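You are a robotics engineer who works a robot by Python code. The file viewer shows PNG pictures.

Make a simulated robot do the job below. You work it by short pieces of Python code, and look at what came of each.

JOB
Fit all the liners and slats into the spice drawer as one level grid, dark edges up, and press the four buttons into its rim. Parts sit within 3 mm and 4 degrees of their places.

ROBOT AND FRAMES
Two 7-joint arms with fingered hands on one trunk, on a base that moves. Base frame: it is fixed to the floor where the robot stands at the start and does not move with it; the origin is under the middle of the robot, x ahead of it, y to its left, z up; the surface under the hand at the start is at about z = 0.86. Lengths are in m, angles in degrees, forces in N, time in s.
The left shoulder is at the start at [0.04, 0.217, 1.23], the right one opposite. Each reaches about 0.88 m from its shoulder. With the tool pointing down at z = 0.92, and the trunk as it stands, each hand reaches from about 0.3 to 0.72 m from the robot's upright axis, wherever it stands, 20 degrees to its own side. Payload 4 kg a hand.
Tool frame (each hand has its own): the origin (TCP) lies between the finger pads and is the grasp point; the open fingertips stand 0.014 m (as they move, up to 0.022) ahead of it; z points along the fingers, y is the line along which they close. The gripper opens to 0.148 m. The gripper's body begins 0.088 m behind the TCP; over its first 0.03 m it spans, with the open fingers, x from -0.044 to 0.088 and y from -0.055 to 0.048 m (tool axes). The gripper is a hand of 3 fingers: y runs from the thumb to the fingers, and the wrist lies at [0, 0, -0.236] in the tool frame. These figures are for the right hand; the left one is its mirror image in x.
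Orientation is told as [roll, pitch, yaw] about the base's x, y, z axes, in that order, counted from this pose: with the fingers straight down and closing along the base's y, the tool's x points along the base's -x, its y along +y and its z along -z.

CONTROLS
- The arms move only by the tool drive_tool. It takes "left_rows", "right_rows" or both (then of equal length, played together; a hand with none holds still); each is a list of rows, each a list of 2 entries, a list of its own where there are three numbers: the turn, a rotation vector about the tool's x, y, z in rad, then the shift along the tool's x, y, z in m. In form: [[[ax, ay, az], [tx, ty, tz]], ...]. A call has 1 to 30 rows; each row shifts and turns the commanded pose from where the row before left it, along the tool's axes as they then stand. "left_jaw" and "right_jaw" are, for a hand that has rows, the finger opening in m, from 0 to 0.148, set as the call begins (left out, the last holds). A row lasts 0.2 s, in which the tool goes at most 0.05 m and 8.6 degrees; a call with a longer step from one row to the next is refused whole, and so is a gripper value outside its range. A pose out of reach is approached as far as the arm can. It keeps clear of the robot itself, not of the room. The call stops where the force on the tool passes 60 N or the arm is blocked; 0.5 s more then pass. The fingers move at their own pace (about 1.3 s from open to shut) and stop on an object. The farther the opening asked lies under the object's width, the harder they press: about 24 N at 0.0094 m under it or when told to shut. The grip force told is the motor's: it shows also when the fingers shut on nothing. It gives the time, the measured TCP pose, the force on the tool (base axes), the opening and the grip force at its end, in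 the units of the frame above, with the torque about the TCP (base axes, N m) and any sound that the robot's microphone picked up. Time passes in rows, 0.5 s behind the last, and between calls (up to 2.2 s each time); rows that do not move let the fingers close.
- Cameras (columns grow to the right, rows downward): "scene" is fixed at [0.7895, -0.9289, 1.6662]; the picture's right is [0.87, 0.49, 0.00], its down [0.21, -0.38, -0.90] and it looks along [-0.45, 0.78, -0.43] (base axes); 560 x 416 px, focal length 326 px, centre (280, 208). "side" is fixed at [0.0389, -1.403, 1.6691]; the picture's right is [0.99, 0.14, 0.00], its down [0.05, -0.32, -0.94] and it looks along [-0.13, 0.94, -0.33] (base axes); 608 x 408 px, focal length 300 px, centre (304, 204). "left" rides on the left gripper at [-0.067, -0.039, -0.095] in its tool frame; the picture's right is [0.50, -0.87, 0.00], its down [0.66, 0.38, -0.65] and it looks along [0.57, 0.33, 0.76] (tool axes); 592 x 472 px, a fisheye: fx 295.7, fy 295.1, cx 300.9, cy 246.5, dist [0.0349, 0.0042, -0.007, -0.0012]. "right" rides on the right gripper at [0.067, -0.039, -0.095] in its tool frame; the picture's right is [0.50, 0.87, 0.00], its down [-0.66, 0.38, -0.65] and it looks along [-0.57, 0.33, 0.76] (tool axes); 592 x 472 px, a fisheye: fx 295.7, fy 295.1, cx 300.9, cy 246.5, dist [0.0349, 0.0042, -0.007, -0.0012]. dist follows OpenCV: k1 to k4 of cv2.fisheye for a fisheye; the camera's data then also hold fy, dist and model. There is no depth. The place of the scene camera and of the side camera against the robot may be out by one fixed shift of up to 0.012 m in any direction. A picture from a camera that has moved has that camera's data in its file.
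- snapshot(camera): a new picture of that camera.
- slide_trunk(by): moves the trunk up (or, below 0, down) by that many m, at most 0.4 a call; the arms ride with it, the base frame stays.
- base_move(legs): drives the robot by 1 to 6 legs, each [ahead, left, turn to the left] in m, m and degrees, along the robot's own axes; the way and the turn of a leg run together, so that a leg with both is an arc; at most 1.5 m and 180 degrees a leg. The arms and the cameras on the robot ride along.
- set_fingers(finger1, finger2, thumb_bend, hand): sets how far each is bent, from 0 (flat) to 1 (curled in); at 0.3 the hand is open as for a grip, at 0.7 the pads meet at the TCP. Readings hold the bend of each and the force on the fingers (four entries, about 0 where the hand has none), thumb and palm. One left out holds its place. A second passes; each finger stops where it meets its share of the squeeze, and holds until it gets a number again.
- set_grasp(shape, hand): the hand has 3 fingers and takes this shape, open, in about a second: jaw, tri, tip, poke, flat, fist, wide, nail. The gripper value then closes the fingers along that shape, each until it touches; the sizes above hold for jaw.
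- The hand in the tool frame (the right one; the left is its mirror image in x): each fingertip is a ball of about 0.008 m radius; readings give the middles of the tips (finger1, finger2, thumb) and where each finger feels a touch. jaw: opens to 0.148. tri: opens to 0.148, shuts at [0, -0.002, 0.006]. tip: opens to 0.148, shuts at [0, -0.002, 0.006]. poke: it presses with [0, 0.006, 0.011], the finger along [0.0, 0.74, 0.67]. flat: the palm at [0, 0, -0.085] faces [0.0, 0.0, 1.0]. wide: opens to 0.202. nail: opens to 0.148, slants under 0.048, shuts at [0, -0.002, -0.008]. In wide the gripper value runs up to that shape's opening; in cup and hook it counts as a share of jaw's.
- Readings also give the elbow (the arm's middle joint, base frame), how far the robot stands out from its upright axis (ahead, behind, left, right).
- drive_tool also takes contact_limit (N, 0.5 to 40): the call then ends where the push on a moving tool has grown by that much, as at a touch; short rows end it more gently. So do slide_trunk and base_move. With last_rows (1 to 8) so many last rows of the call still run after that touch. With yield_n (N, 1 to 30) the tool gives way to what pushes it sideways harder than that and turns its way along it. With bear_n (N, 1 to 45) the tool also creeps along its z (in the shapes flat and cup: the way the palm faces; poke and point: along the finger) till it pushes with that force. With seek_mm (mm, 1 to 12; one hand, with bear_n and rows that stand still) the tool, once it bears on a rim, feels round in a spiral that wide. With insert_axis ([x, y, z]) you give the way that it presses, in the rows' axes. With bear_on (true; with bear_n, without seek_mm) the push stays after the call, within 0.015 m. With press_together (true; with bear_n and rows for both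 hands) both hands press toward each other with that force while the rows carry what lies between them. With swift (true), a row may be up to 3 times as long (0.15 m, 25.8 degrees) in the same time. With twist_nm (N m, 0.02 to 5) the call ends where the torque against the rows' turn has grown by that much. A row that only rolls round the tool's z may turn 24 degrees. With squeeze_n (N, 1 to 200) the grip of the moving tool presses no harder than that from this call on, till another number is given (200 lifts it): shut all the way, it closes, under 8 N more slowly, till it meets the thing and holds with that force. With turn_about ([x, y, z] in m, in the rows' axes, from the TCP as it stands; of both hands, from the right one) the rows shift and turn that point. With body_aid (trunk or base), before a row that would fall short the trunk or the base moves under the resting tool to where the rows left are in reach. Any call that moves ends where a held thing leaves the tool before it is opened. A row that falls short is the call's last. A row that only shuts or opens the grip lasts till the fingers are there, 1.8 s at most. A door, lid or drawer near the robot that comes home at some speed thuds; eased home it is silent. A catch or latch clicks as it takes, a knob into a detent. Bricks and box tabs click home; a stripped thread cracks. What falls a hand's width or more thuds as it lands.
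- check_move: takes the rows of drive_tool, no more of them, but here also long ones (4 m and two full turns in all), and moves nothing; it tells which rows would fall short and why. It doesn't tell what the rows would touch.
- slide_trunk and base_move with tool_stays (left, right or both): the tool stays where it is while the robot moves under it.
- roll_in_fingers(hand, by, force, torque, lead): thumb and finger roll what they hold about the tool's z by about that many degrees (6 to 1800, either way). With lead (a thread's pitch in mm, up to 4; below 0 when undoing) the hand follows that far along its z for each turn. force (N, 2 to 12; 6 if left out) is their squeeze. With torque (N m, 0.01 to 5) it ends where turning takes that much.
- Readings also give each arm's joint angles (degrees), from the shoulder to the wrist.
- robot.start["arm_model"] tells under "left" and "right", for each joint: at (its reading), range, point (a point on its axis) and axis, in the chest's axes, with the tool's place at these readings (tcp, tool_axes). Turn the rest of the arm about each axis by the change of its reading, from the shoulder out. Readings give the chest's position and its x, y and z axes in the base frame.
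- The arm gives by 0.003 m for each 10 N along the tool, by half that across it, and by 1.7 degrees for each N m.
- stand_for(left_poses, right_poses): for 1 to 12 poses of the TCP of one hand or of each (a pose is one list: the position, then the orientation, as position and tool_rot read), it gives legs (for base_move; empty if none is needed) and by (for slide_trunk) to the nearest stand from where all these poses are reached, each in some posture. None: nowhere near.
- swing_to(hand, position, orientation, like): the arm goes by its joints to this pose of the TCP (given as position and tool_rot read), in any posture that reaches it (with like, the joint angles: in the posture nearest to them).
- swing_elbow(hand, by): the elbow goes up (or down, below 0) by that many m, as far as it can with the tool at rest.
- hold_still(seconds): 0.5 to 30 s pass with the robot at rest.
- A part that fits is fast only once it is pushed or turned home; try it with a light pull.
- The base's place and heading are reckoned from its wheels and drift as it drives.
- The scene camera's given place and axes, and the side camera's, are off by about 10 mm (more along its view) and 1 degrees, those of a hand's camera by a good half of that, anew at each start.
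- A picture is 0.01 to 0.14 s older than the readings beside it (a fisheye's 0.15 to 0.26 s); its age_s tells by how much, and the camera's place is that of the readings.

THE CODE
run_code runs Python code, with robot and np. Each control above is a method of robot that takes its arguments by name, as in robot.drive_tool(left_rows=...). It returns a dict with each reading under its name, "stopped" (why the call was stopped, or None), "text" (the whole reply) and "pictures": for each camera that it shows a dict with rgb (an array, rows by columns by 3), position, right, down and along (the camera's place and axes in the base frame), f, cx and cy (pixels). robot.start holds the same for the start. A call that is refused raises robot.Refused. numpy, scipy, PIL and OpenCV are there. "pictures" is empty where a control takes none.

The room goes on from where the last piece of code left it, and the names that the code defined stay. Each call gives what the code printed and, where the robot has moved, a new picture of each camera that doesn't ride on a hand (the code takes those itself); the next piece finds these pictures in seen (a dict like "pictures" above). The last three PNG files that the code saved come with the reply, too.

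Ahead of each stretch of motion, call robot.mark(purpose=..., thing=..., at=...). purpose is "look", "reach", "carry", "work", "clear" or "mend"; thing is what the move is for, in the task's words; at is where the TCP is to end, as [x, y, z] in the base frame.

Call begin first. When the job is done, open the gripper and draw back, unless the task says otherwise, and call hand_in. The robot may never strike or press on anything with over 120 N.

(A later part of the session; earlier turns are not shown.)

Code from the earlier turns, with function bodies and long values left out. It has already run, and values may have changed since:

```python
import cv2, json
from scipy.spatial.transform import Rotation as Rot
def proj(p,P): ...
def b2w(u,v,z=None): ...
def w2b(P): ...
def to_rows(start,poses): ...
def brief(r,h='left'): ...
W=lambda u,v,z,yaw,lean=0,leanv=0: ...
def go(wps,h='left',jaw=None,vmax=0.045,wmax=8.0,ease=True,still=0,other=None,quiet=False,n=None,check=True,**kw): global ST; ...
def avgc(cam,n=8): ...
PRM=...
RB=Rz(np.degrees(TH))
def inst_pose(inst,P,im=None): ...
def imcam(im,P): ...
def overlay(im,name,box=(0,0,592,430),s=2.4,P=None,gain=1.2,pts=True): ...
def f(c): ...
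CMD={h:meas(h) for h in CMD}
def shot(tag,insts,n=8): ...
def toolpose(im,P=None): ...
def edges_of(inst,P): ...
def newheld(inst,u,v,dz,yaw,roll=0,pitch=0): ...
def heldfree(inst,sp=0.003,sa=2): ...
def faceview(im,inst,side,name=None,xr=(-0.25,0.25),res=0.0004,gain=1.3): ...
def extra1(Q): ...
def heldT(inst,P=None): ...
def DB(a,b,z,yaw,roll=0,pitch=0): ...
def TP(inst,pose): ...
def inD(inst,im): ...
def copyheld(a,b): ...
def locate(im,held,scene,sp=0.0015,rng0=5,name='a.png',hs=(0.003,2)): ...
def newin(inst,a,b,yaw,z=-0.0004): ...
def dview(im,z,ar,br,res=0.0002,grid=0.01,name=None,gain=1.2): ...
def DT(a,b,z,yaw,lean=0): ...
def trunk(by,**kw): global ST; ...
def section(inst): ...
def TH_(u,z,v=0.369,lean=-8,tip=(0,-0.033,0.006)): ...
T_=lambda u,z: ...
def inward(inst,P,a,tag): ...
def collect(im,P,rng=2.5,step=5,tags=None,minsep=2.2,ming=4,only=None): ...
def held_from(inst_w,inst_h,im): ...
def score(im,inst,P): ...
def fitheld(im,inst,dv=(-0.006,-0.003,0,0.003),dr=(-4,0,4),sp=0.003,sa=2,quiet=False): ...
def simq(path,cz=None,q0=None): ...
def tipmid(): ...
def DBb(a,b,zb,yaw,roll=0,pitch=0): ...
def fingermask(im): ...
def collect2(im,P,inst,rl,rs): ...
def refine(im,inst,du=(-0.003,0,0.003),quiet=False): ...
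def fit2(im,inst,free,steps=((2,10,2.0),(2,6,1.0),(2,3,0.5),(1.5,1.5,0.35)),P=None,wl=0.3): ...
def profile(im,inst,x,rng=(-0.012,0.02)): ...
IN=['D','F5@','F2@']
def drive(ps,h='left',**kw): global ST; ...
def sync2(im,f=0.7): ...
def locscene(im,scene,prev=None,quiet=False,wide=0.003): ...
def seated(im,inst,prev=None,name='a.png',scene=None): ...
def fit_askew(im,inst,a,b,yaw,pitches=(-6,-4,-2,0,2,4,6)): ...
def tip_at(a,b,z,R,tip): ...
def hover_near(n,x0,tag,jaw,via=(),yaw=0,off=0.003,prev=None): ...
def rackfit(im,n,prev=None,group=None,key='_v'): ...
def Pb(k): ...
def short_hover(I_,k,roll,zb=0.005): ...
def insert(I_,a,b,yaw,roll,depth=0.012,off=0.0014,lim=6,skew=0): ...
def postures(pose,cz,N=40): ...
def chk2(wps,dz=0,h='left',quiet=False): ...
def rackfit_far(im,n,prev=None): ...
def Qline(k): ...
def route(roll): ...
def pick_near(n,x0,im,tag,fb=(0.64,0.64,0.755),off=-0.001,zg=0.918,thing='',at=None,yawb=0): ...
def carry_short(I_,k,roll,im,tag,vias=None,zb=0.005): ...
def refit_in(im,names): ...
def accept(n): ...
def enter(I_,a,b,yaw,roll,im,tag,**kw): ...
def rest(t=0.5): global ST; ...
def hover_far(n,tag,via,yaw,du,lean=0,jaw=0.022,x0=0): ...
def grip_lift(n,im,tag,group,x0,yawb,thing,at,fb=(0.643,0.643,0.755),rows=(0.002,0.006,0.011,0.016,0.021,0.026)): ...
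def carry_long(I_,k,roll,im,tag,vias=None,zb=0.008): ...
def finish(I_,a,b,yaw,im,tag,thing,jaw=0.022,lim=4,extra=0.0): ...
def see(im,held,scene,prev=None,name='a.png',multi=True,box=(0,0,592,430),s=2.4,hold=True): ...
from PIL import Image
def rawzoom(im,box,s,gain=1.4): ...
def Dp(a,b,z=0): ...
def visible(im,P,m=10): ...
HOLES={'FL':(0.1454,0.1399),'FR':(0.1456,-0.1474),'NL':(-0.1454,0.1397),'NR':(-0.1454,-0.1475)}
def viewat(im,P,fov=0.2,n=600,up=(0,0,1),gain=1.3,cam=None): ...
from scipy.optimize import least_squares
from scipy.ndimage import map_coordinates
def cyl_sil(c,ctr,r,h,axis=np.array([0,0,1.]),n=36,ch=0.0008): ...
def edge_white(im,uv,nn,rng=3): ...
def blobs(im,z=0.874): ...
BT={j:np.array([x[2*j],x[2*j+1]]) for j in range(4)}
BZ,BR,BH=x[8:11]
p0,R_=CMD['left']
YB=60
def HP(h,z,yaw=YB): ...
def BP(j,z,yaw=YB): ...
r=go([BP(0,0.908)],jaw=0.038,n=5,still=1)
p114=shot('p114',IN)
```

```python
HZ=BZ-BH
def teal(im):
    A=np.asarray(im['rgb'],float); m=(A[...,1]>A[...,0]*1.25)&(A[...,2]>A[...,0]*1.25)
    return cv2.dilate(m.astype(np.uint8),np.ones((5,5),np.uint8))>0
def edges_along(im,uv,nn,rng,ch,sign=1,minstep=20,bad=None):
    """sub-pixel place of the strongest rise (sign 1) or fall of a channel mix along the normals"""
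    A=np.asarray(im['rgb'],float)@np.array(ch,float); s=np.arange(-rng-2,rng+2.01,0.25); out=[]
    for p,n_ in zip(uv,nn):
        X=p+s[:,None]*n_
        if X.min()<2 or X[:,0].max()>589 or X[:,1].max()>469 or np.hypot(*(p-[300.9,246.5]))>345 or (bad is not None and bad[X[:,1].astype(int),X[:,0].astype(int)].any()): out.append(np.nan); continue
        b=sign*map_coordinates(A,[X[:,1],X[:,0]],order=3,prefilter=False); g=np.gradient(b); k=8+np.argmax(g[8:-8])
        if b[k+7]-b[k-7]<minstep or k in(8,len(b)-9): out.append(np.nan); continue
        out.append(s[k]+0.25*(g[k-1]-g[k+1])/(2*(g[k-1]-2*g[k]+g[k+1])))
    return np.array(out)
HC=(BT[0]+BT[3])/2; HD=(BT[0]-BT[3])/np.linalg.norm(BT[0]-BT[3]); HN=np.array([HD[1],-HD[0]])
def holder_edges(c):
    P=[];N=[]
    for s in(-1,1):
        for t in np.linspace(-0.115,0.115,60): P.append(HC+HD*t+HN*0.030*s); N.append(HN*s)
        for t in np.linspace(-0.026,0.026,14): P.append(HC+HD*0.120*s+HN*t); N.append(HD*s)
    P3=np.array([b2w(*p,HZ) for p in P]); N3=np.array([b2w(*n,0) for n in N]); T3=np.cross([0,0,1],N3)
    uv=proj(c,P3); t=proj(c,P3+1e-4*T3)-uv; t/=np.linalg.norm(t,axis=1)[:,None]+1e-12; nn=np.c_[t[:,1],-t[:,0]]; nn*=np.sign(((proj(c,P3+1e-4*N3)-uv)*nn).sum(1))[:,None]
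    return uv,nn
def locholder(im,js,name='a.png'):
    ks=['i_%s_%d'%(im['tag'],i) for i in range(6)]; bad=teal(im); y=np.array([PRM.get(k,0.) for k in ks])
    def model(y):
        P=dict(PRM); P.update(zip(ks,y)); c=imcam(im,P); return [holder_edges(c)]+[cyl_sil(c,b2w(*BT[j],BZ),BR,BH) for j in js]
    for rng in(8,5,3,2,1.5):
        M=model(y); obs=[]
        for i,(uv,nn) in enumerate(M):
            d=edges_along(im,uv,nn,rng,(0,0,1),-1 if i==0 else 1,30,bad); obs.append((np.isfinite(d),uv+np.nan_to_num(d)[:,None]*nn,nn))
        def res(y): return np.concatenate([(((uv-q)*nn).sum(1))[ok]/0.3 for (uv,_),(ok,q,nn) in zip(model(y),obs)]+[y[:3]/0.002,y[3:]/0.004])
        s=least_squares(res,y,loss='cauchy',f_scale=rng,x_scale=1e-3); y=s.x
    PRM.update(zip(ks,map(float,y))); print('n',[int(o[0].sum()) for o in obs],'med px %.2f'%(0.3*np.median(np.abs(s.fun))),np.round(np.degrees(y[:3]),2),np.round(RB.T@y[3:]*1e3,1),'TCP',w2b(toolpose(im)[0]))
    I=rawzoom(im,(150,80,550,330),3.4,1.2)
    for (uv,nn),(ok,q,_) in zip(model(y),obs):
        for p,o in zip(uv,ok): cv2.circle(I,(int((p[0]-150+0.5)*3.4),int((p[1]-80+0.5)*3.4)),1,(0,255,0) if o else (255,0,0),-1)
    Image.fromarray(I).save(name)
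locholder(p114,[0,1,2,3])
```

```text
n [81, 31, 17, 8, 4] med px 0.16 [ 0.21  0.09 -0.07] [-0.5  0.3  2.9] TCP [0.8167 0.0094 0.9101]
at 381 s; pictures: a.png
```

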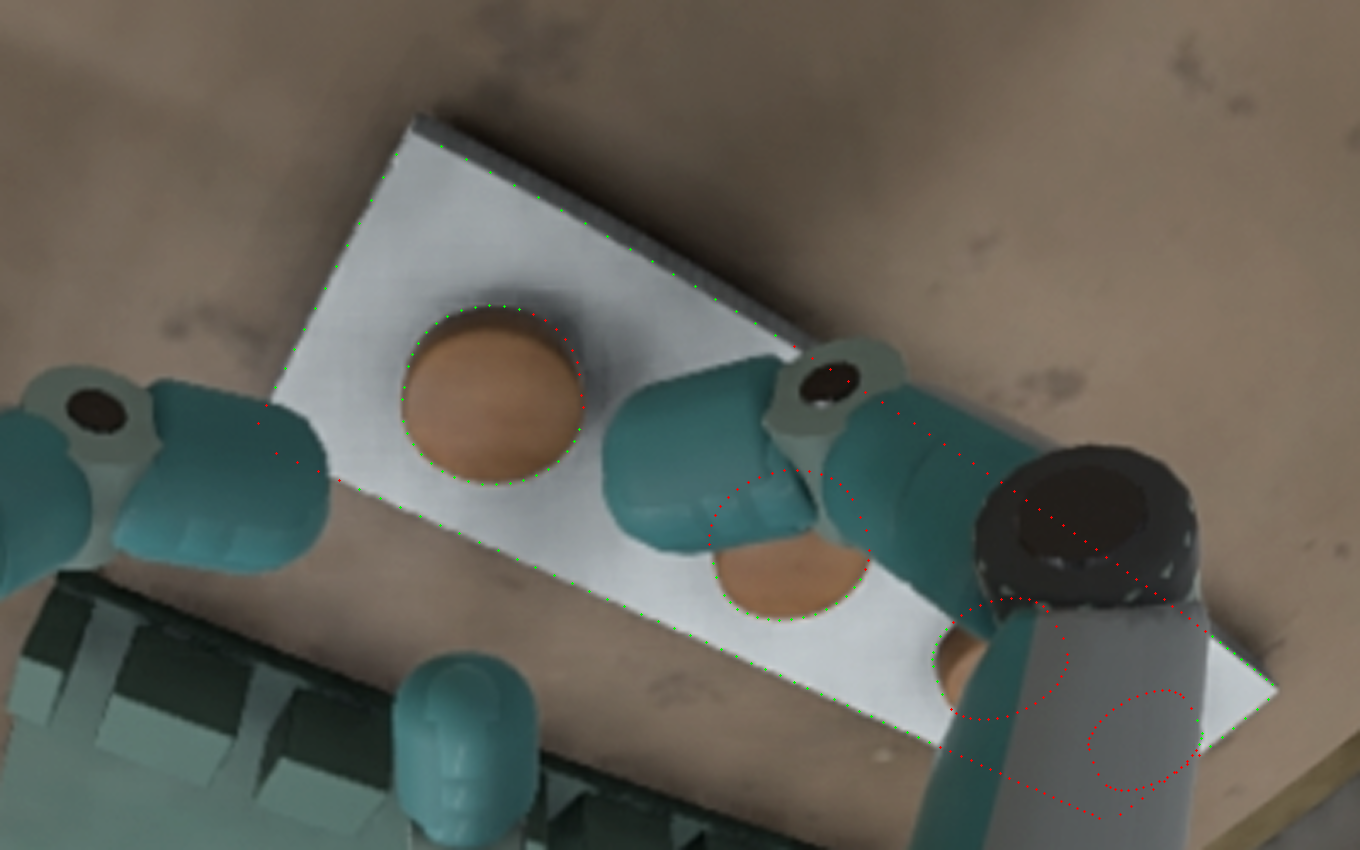

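```python
def tipsover(im,tips,name='b.png',extra=None):
    c=imcam(im,PRM); p,R=toolpose(im); I=rawzoom(im,(170,130,430,340),5,1.3)
    f=lambda uv:(int((uv[0]-170+0.5)*5),int((uv[1]-130+0.5)*5))
    for t in tips:
        X=p+R@np.array(t); d=X-c['position']; d/=np.linalg.norm(d); e1=np.cross(d,[0,0,1]); e1/=np.linalg.norm(e1); e2=np.cross(d,e1)
        for a in np.arange(0,360,10): cv2.circle(I,f(proj(c,X+0.008*(np.cos(np.radians(a))*e1+np.sin(np.radians(a))*e2))),1,(255,255,0),-1)
    for z in(-0.02,-0.008,0,0.01): cv2.drawMarker(I,f(proj(c,p+R@np.array([0,0,z]))),(255,0,255),cv2.MARKER_CROSS,9,1)
    if extra is not None:
        for uv in extra: cv2.circle(I,f(uv),2,(0,255,0),-1)
    Image.fromarray(I).save(name)
tipsover(p114,[[-0.023,0.0133,-0.008],[0.023,0.0133,-0.008],[0,-0.0266,-0.008]])
```

```text
at 381 s; pictures: b.png
```

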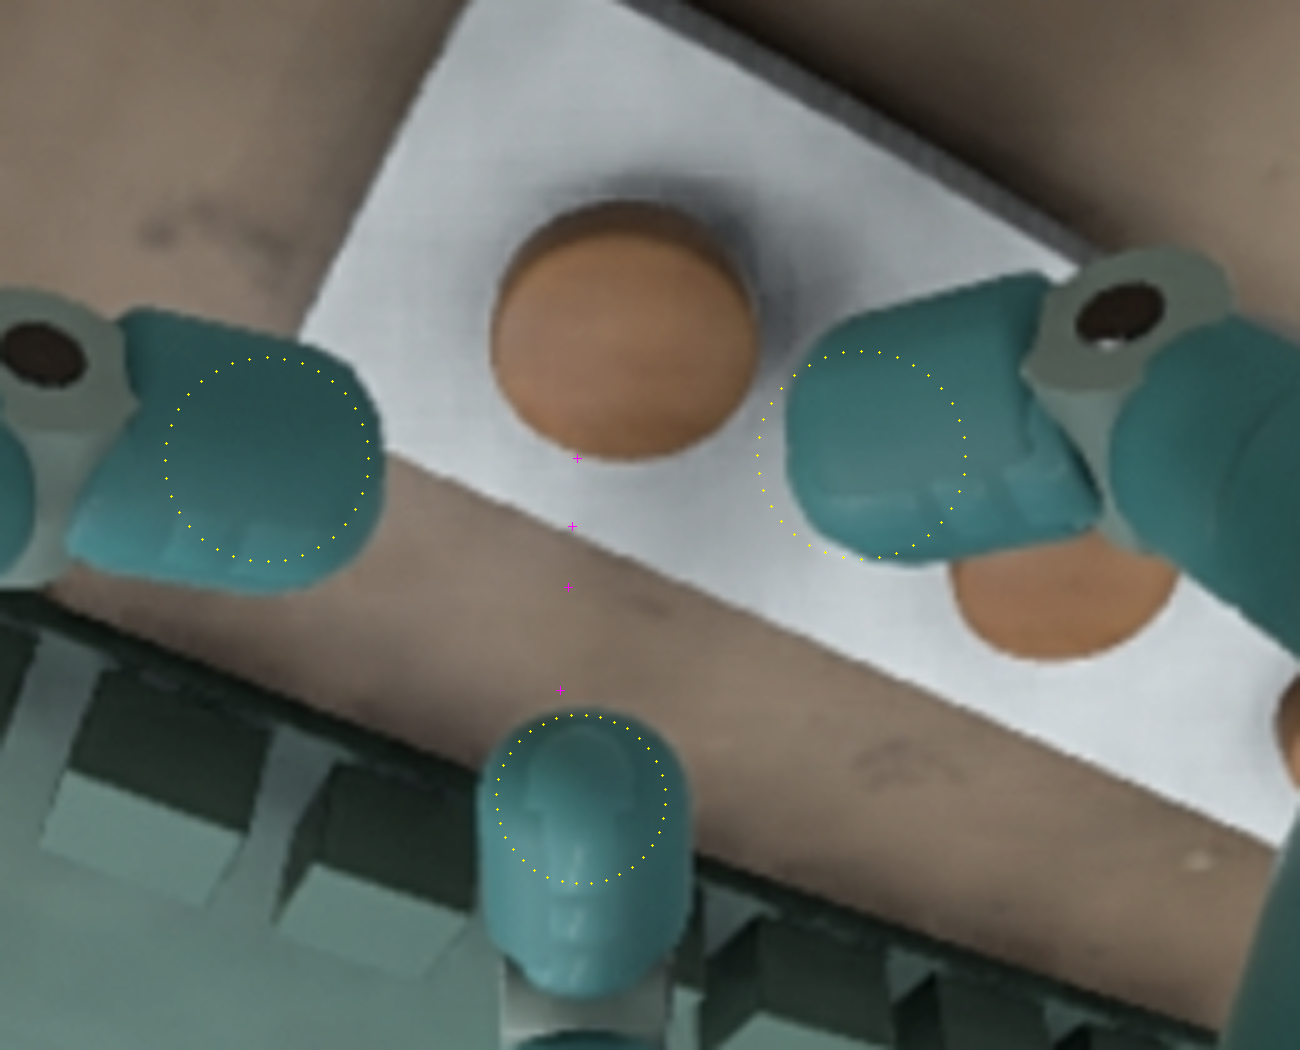

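```python
TO=np.array([0.0005,-0.001,0])
def BT_(j,z,yaw=YB):
    p,R=BP(j,z,yaw); return p-R@TO,R
sync2(p114,1.0)
r=go([BT_(0,0.893),BT_(0,0.877)],vmax=0.008,ease=False)
r=robot.drive_tool(left_rows=[[[0,0,0],[0,0,0]]]*4,bear_n=3); ST=r; brief(r); print(r['left_fingertips'],r.get('left_touch'))
p115=shot('p115',IN); 
for i in range(6): PRM['i_p115_%d'%i]=PRM['i_p114_%d'%i]
locholder(p115,[0,1,2,3])
```

```text
sync by [-0.8  3.8  2.1] [0.18 0.17 0.05]
t 382.6 stop=None  uvz [0.8161 0.0045 0.8743] rpy [-0.2  0.4 60.1]  err mm [-0.9 -2.  -2.7] deg [-0.45  0.03  0.1 ]
   F [-0.5  0.4 -0.1] M [0.01 0.01 0.  ] w 0.0381 gf 0.1 ff [0.0, 0.0, 0.1, 0.1, 0.0, 0.0] q [80.1, 46.5, -113.5, 78.2, -109.4, 68.2, 18.7] chest z 1.3161
   >> left joints allow a turn about the tool's z of: [190.0, -160.0]
t 384.0 stop=None  uvz [0.8174 0.0051 0.8705] rpy [-0.3  0.4 60.1]  err mm [ 0.5 -1.4 -6.5] deg [-0.5  -0.06  0.1 ]
   F [0.2 0.2 2.5] M [ 0.03  0.03 -0.01] w 0.0383 gf 0.1 ff [0.9, 0.8, 0.1, 0.1, 0.9, 0.0] q [79.6, 46.2, -113.4, 77.7, -109.3, 67.7, 18.7] chest z 1.3162
   >> left joints allow a turn about the tool's z of: [190.0, -160.0]
[[-0.0238, 0.0135, -0.0086], [0.0236, 0.014, -0.0084], [-0.0005, -0.0271, -0.0079]] [[-0.0196, 0.0096, -0.0005], [0.0181, 0.0135, -0.0006], [-0.0012, -0.0258, 0.0006]]
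n [64, 24, 40, 0, 12] med px 0.15 [ 0.04  0.44 -0.  ] [-1.1  1.2  2. ] TCP [0.8166 0.0064 0.8723]
at 384 s; pictures: scene, side, a.png
```

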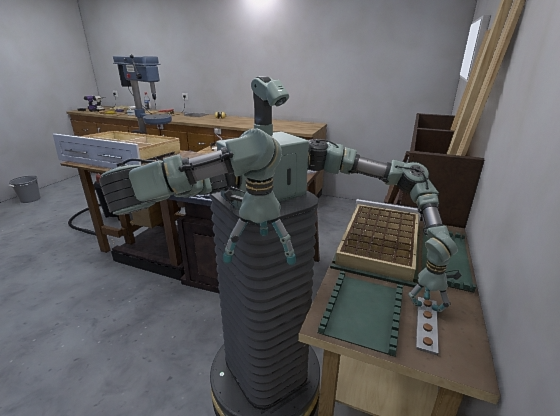

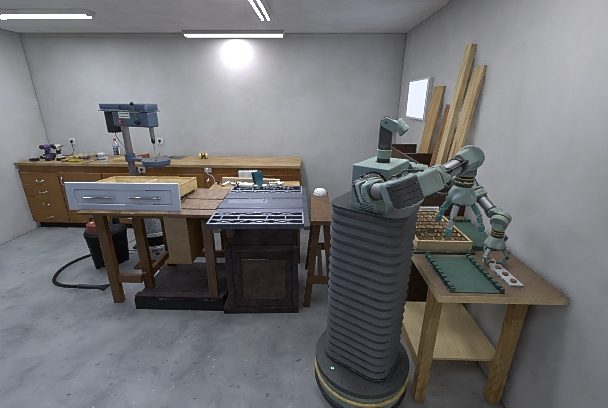

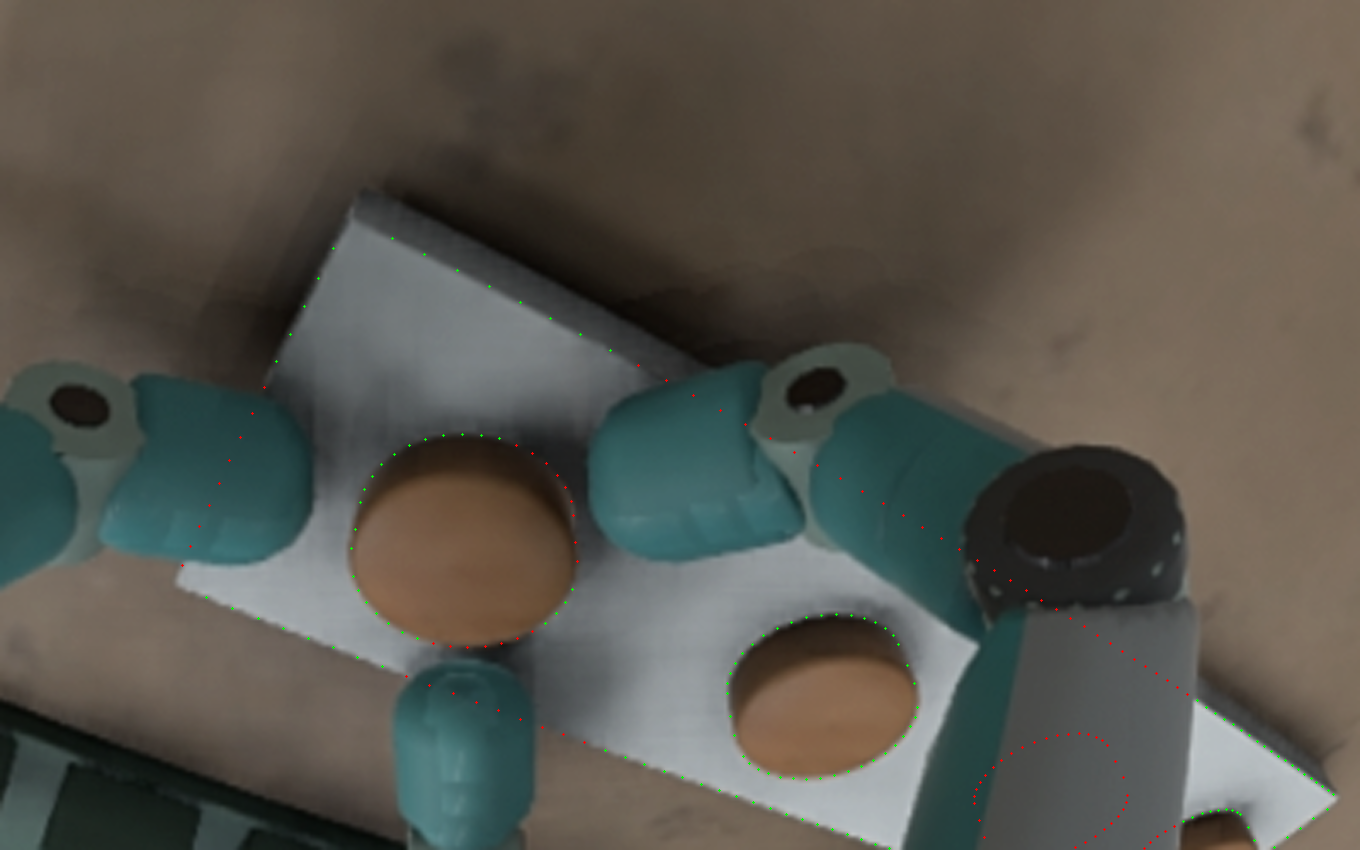

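```python
r=robot.drive_tool(left_rows=[[[0,0,0],[0,0,0]]]*3,left_jaw=0.0,squeeze_n=5,bear_n=3); ST=r; brief(r); print(r['left_bend'],r['left_fingertips'],r.get('left_touch'))
p116=shot('p116',IN)
for i in range(6): PRM['i_p116_%d'%i]=PRM['i_p115_%d'%i]
locholder(p116,[1,2,3])
```

```text
t 385.2 stop=None  uvz [0.8166 0.0047 0.8702] rpy [-0.2  0.4 60.1]  err mm [-0.3 -1.8 -6.8] deg [-0.45  0.03  0.1 ]
   F [0.1 1.  1.6] M [-0.01 -0.05  0.01] w 0.0259 gf 4.2 ff [3.7, 2.6, 0.0, 0.1, 4.7, 0.1] q [79.5, 46.2, -113.4, 77.6, -109.3, 67.7, 18.7] chest z 1.3161
   >> left joints allow a turn about the tool's z of: [190.0, -160.0]
[0.69, 0.71, 0.55] [[-0.0182, 0.0107, -0.0091], [0.014, 0.0078, -0.0097], [0.0006, -0.0215, -0.0098]] [[-0.0137, 0.0069, -0.0078], [0.0088, 0.0045, -0.0093], [0.0007, -0.0178, -0.007]]
n [66, 36, 0, 16] med px 0.14 [-0.03  0.41  0.07] [-1.1  1.3  2.9] TCP [0.8163 0.006  0.8721]
at 385 s; pictures: scene, side, a.png
```

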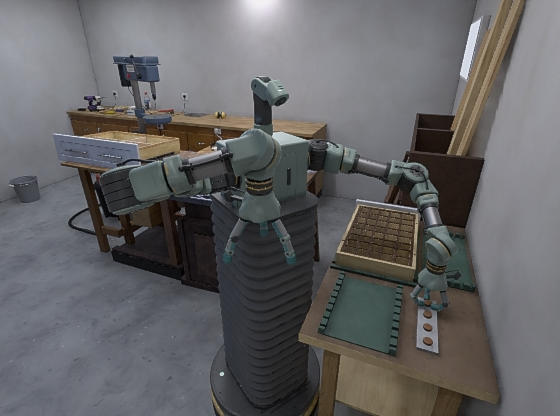

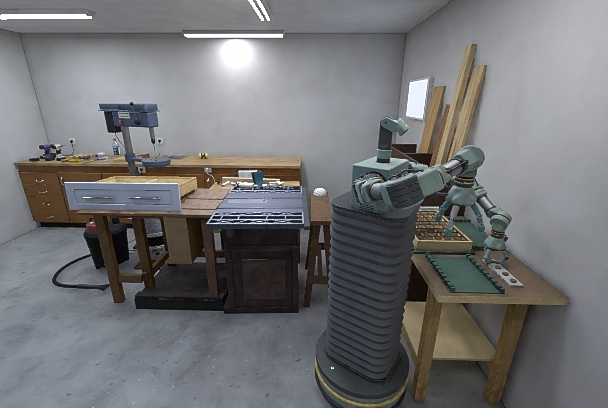

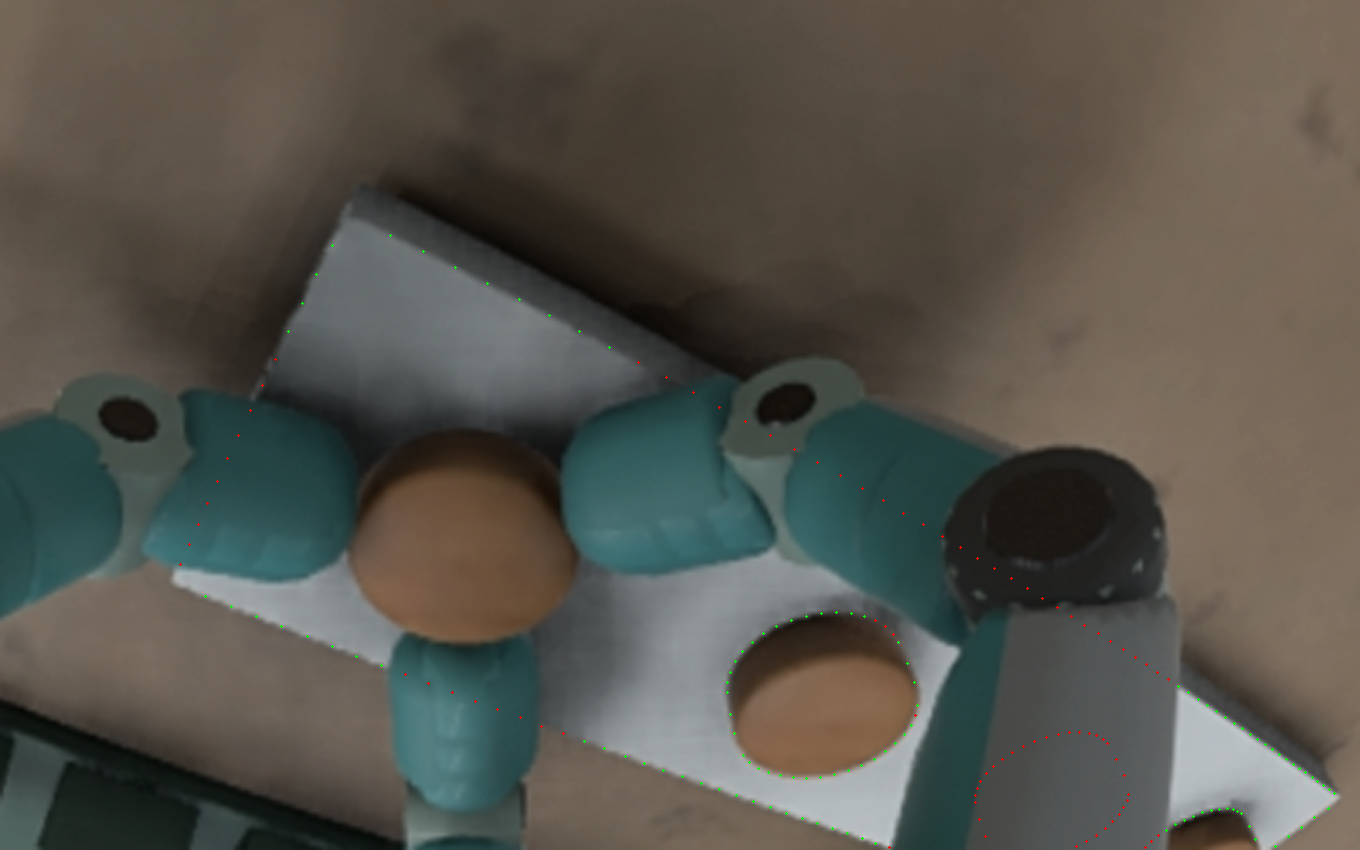

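```python
CMD['left']=(toolpose(p116)[0],CMD['left'][1]); p0,R_=CMD['left']
robot.mark(purpose='carry',thing='first button',at=[float(x) for x in HP('FL',0.0)[0]])
r=drive([(p0+[0,0,z],R_) for z in (0.004,0.011,0.019,0.027)]); print(r['left_bend'],r['left_fingertips'],r.get('left_touch'))
p117=shot('p117',IN)
for i in range(6): PRM['i_p117_%d'%i]=PRM['i_p114_%d'%i]
locholder(p117,[1,2,3])
sd_=avgc('side'); sc=avgc('scene'); P=toolpose(p117)[0]
Image.fromarray(np.hstack([viewat(None,P,0.14,700,cam=sc,gain=1.2),viewat(None,P,0.14,700,cam=sd_,gain=1.2)])).save('c.png')
```

```text
t 386.6 stop=None  uvz [0.8178 0.0067 0.8972] rpy [-0.2  0.4 60.1]  err mm [ 1.5  0.7 -1.9] deg [-0.45  0.03  0.1 ]
   F [0.4 1.2 0.5] M [ 0.01 -0.03  0.03] w 0.0253 gf 5.2 ff [3.8, 2.6, 0.0, 0.2, 3.9, 0.0] q [82.8, 47.8, -113.7, 80.9, -109.8, 70.6, 18.8] chest z 1.3161
   >> left joints allow a turn about the tool's z of: [190.0, -160.0]
[0.69, 0.71, 0.55] [[-0.0169, 0.0099, -0.0085], [0.014, 0.0078, -0.0097], [0.0001, -0.0214, -0.008]] [[-0.0127, 0.008, -0.0086], [0.0088, 0.005, -0.0084], [-0.0008, -0.0157, -0.0093]]
n [68, 17, 0, 11] med px 0.12 [0.07 0.06 0.  ] [-1.5  0.3  1.4] TCP [0.8164 0.0067 0.8978]
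at 387 s; pictures: scene, side, a.png, c.png
```

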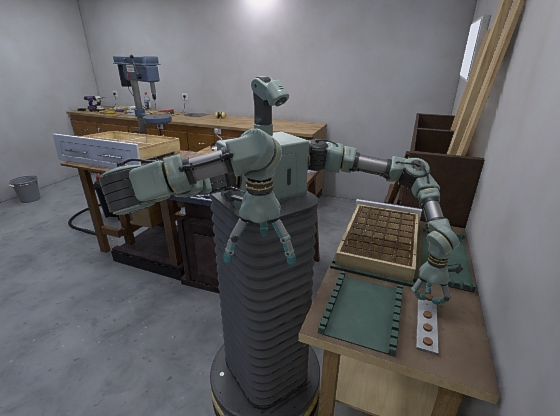

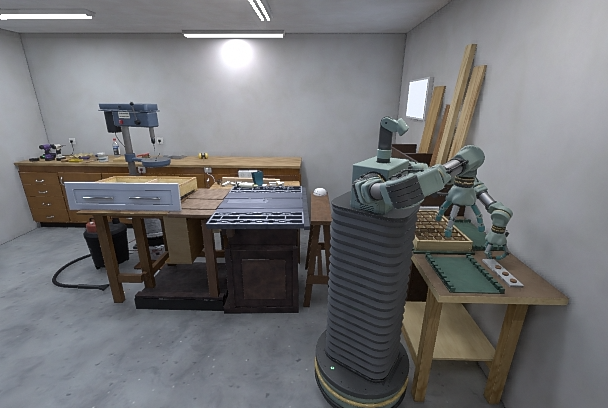

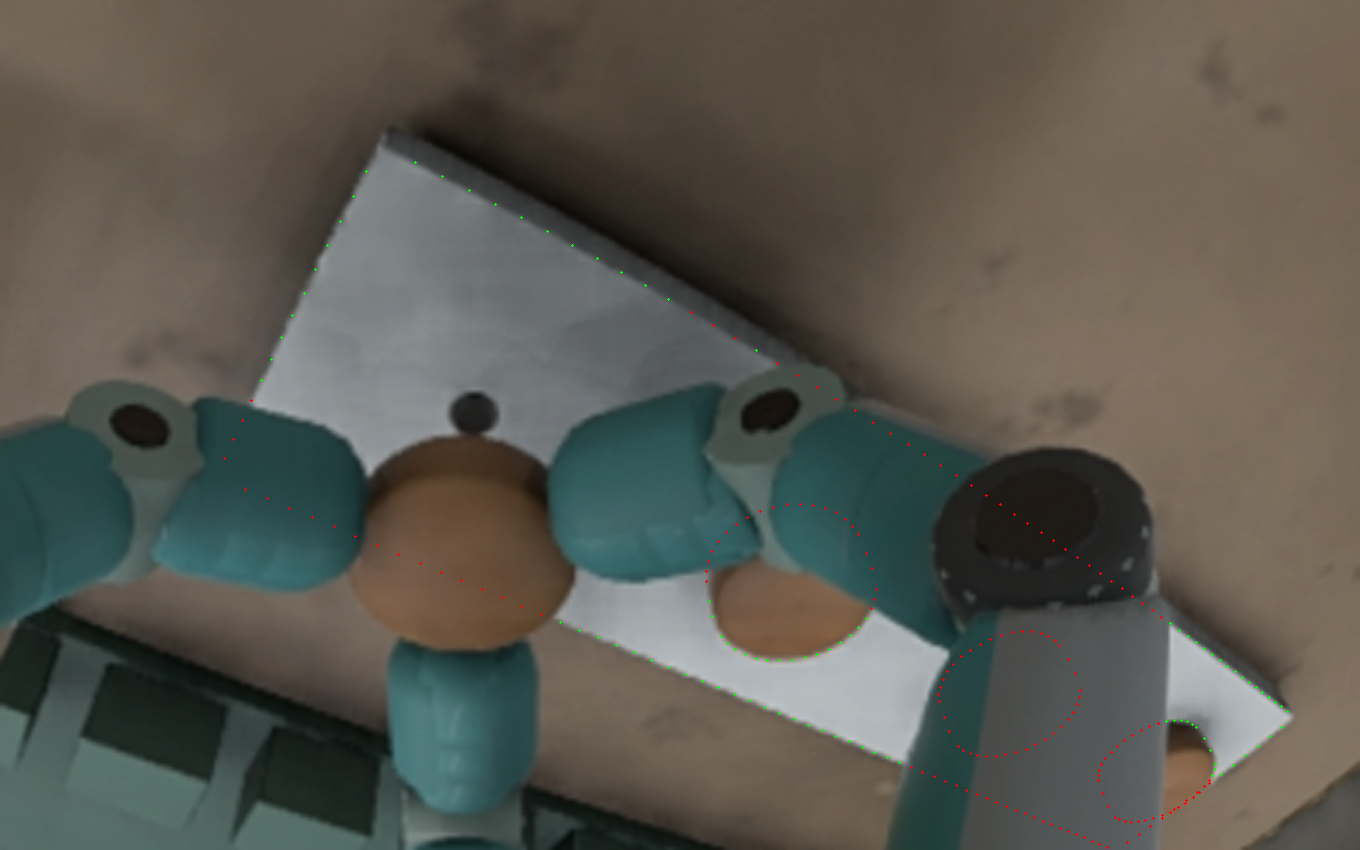

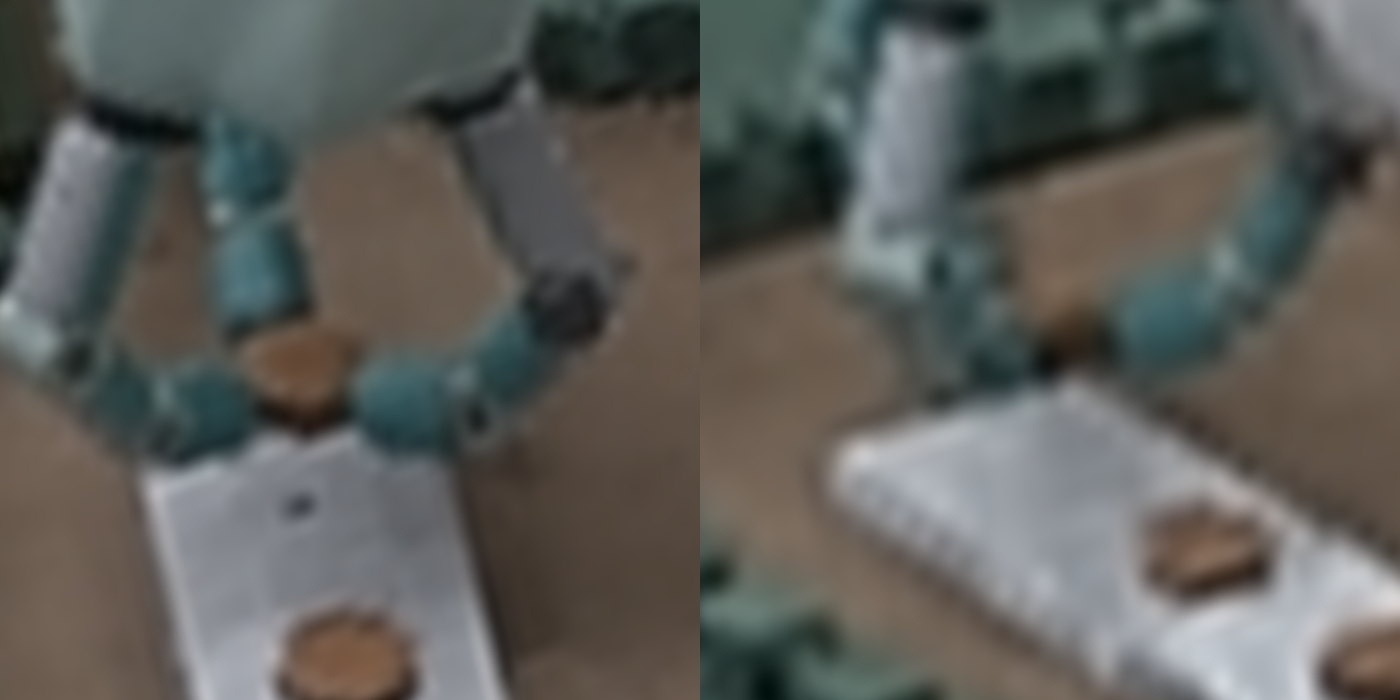

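```python
def disc_pts(im,x,P=None):
    """x: top middle in the tool frame (3), tilt about tool x and y (rad)"""
    c=imcam(im,P or PRM); p,R=toolpose(im,P); ax=R@Rot.from_rotvec([x[3],x[4],0]).apply([0,0,-1.]); ctr=p+R@x[:3]
    uv,nn=cyl_sil(c,ctr,BR,BH,ax,n=60)
    d=c['position']-ctr; e1=d-ax*(d@ax); e1/=np.linalg.norm(e1); e2=np.cross(ax,e1); th=np.radians(np.linspace(-45,45,15)); N=np.cos(th)[:,None]*e1+np.sin(th)[:,None]*e2
    u2=proj(c,ctr+(BR-0.0003)*N-ax*0.0003); n2=proj(c,ctr+(BR+0.0005)*N-ax*0.0003)-u2; n2/=np.linalg.norm(n2,axis=1)[:,None]
    return uv,nn,u2,n2
def disc_edges(im,x,rng):
    uv,nn,u2,n2=disc_pts(im,x); A=np.asarray(im['rgb'],float)
    tl=(A[...,1]>A[...,0]*1.2)&(A[...,2]>A[...,0]*1.2); tl=cv2.dilate(tl.astype(np.uint8),np.ones((3,3),np.uint8))>0
    s=np.arange(-rng-2,rng+2.01,0.25); out=[]
    for i,(p,n_) in enumerate(zip(uv,nn)):
        X=p+s[:,None]*n_
        if i<30 or i>=60:
            if tl[X[:,1].astype(int),X[:,0].astype(int)].any(): out.append(np.nan); continue
        C=np.stack([map_coordinates(A[...,k],[X[:,1],X[:,0]],order=3,prefilter=False) for k in range(3)],1)
        g=np.linalg.norm(np.gradient(C,axis=0),axis=1); k=8+np.argmax(g[8:-8])
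        if np.linalg.norm(C[k+7]-C[k-7])<22 or k in(8,len(s)-9): out.append(np.nan); continue
        out.append(s[k]+0.25*(g[k-1]-g[k+1])/(2*(g[k-1]-2*g[k]+g[k+1])))
    d1=np.array(out); d2=edges_along(im,u2,n2,rng,(1,0,0),-1,8)
    return np.vstack([uv,u2]),np.vstack([nn,n2]),np.r_[d1,d2]
def fitdisc(im,x0,sp=(0.002,0.002,0.0007,0.04,0.04),name='a.png',box=(210,150,370,320)):
    x=np.array(x0,float); sp=np.array(sp)
    for rng in(4,3,2,1.5):
        uv,nn,d=disc_edges(im,x,rng); ok=np.isfinite(d); q=uv+np.nan_to_num(d)[:,None]*nn
        def res(y):
            a,_,b,_=disc_pts(im,y); return np.r_[((np.vstack([a,b])-q)*nn).sum(1)[ok]/0.5,(y-x0)/sp]
        s=least_squares(res,x,loss='cauchy',f_scale=rng,x_scale=sp); x=s.x
    print('disc in tool mm',np.round(x[:3]*1e3,1),'tilt',np.round(np.degrees(x[3:]),1),'n',ok.sum(),'med px %.2f'%(0.5*np.median(np.abs(s.fun))))
    if name:
        I=rawzoom(im,box,5,1.3); a,_,b,_=disc_pts(im,x)
        for p,o in zip(np.vstack([a,b]),ok): cv2.circle(I,(int((p[0]-box[0]+0.5)*5),int((p[1]-box[1]+0.5)*5)),2,(0,255,0) if o else (255,0,0),-1)
        Image.fromarray(I).save(name)
    return x
def true_in_tool(im,j):
    p,R=toolpose(im); t=R.T@np.array([0,0,1.]); return np.r_[R.T@(b2w(*BT[j],BZ)-p),t[1],-t[0]]
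x115=true_in_tool(p115,0); x116=true_in_tool(p116,0); print(np.round(x115[:3]*1e3,1),np.round(x116[:3]*1e3,1),np.degrees(x116[3:]))
f115=fitdisc(p115,x115,name='c.png'); f116=fitdisc(p116,x116,name='b.png'); f117=fitdisc(p117,x116)
```

```text
[ 0.3 -1.2 -8.5] [-0.1 -1.3 -8.6] [ 0.1287 -0.5344]
disc in tool mm [ 0.8 -0.4 -7.2] tilt [0.  1.3] n 71 med px 0.21
disc in tool mm [-0.4 -1.2 -8.1] tilt [0.6 1.3] n 54 med px 0.18
disc in tool mm [-0.1 -1.  -9.1] tilt [-0.7  0.5] n 52 med px 0.18
at 387 s; pictures: c.png, b.png, a.png
```

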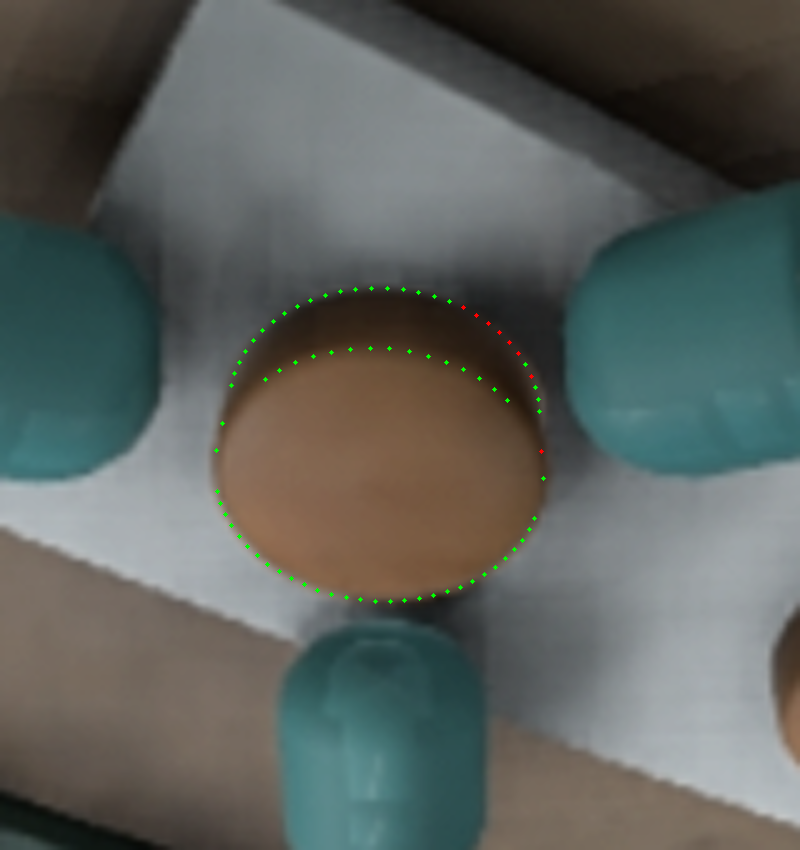

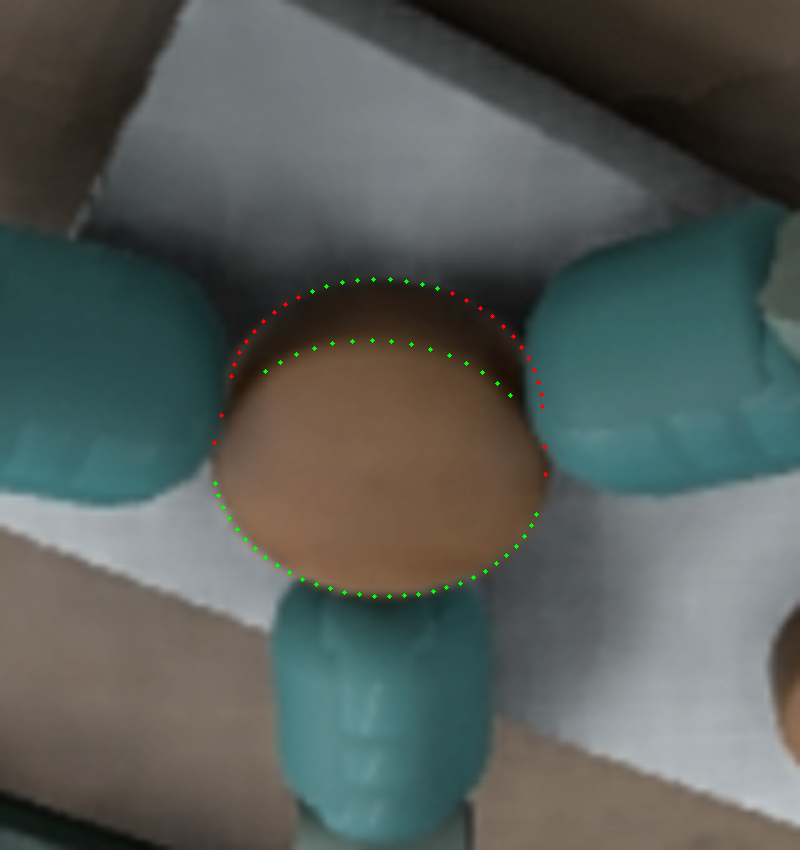

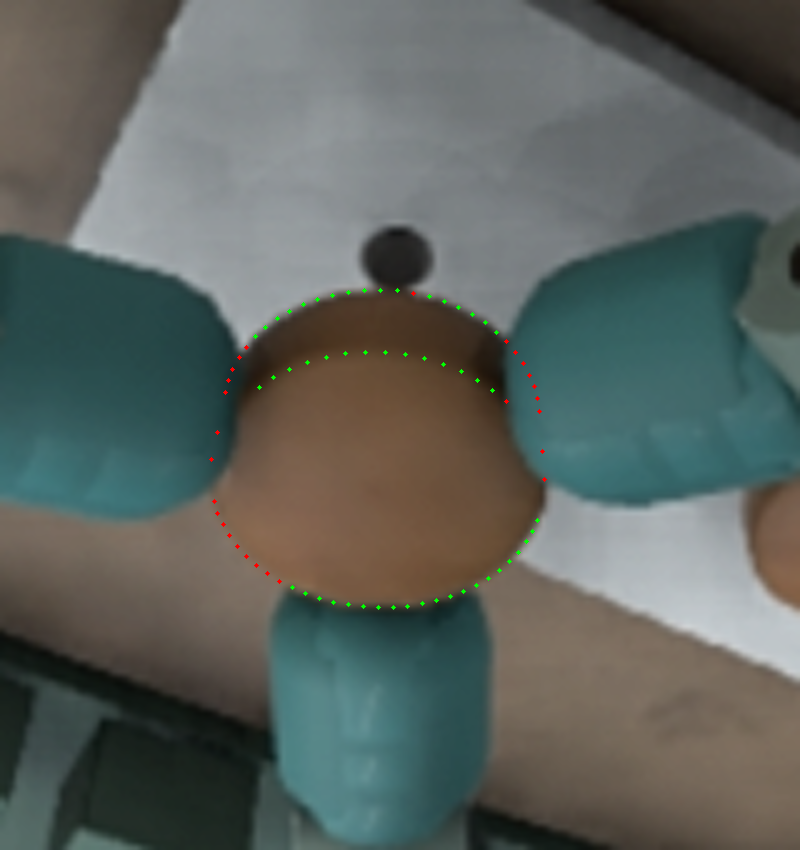

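```python
def overhole(h,x,zb,yaw=YB):
    """TCP pose that puts the middle of the disc's underside zb over the hole"""
    p,R=HP(h,zb+BH,yaw); return p-R@np.asarray(x[:3]),R
xb=np.array([0.0002,-0.0008,-0.0087,0,0])
sync2(p117,0.7)
r=go([W(0.815,0.02,0.945,YB),W(0.80,0.10,0.968,YB),W(0.77,0.44,0.968,YB),overhole('FL',xb,0.027)],vmax=0.04); print(r['left_bend'],r['left_fingertips'],r.get('left_touch'))
p118=shot('p118',IN); locscene(p118,IN); overlay(p118,'b.png',gain=1.3); f118=fitdisc(p118,xb)
def discinD(im,x):
    p,R=toolpose(im); o,RD=inst_pose('D',PRM); ax=R@Rot.from_rotvec([x[3],x[4],0]).apply([0,0,-1.]); c=p+R@x[:3]-ax*BH
    q=RD.T@(c-o); print('underside middle in drawer mm',np.round(q*1e3,1),'axis',np.round(np.degrees((RD.T@ax)[:2]),1)); return q
discinD(p118,f118); print(HOLES['FL'])
```

```text
sync by [ 0.1  0.4 -1. ] [-0.24  0.08  0.07]
t 390.9 stop=None  uvz [0.7616 0.5032 0.9584] rpy [ 0.1 -0.1 59.5]  err mm [ 0.9 -1.5 -1.9] deg [ 0.14  0.04 -0.19]
   F [ 0.4 -0.6  0.7] M [-0.   -0.02 -0.02] w 0.025 gf 5.1 ff [4.4, 2.5, 0.1, 0.0, 4.3, 0.1] q [93.2, 102.5, -115.4, 73.5, -107.3, 80.9, -49.5] chest z 1.3098
   >> left joints allow a turn about the tool's z of: [120.0, -250.0]
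[0.69, 0.71, 0.55] [[-0.0165, 0.0116, -0.0096], [0.0144, 0.008, -0.0097], [-0.0002, -0.022, -0.0089]] [[-0.0117, 0.0066, -0.0079], [0.009, 0.006, -0.0093], [-0.0005, -0.0162, -0.0087]]
p118 scene scores [551, 550] med 0.18
i_p118_0=0.20(0.03)  i_p118_1=0.05(0.04)  i_p118_2=-0.01(0.03)  i_p118_3=-0.12(0.11)  i_p118_4=-0.11(0.13)  i_p118_5=0.53(0.18)
disc in tool mm [ 0.3 -0.7 -8.9] tilt [0.9 0.9] n 53 med px 0.17
underside middle in drawer mm [146.9 138.1  25.2] axis [-0.3  0.9]
(0.1454, 0.1399)
at 391 s; pictures: scene, side, b.png, a.png
```

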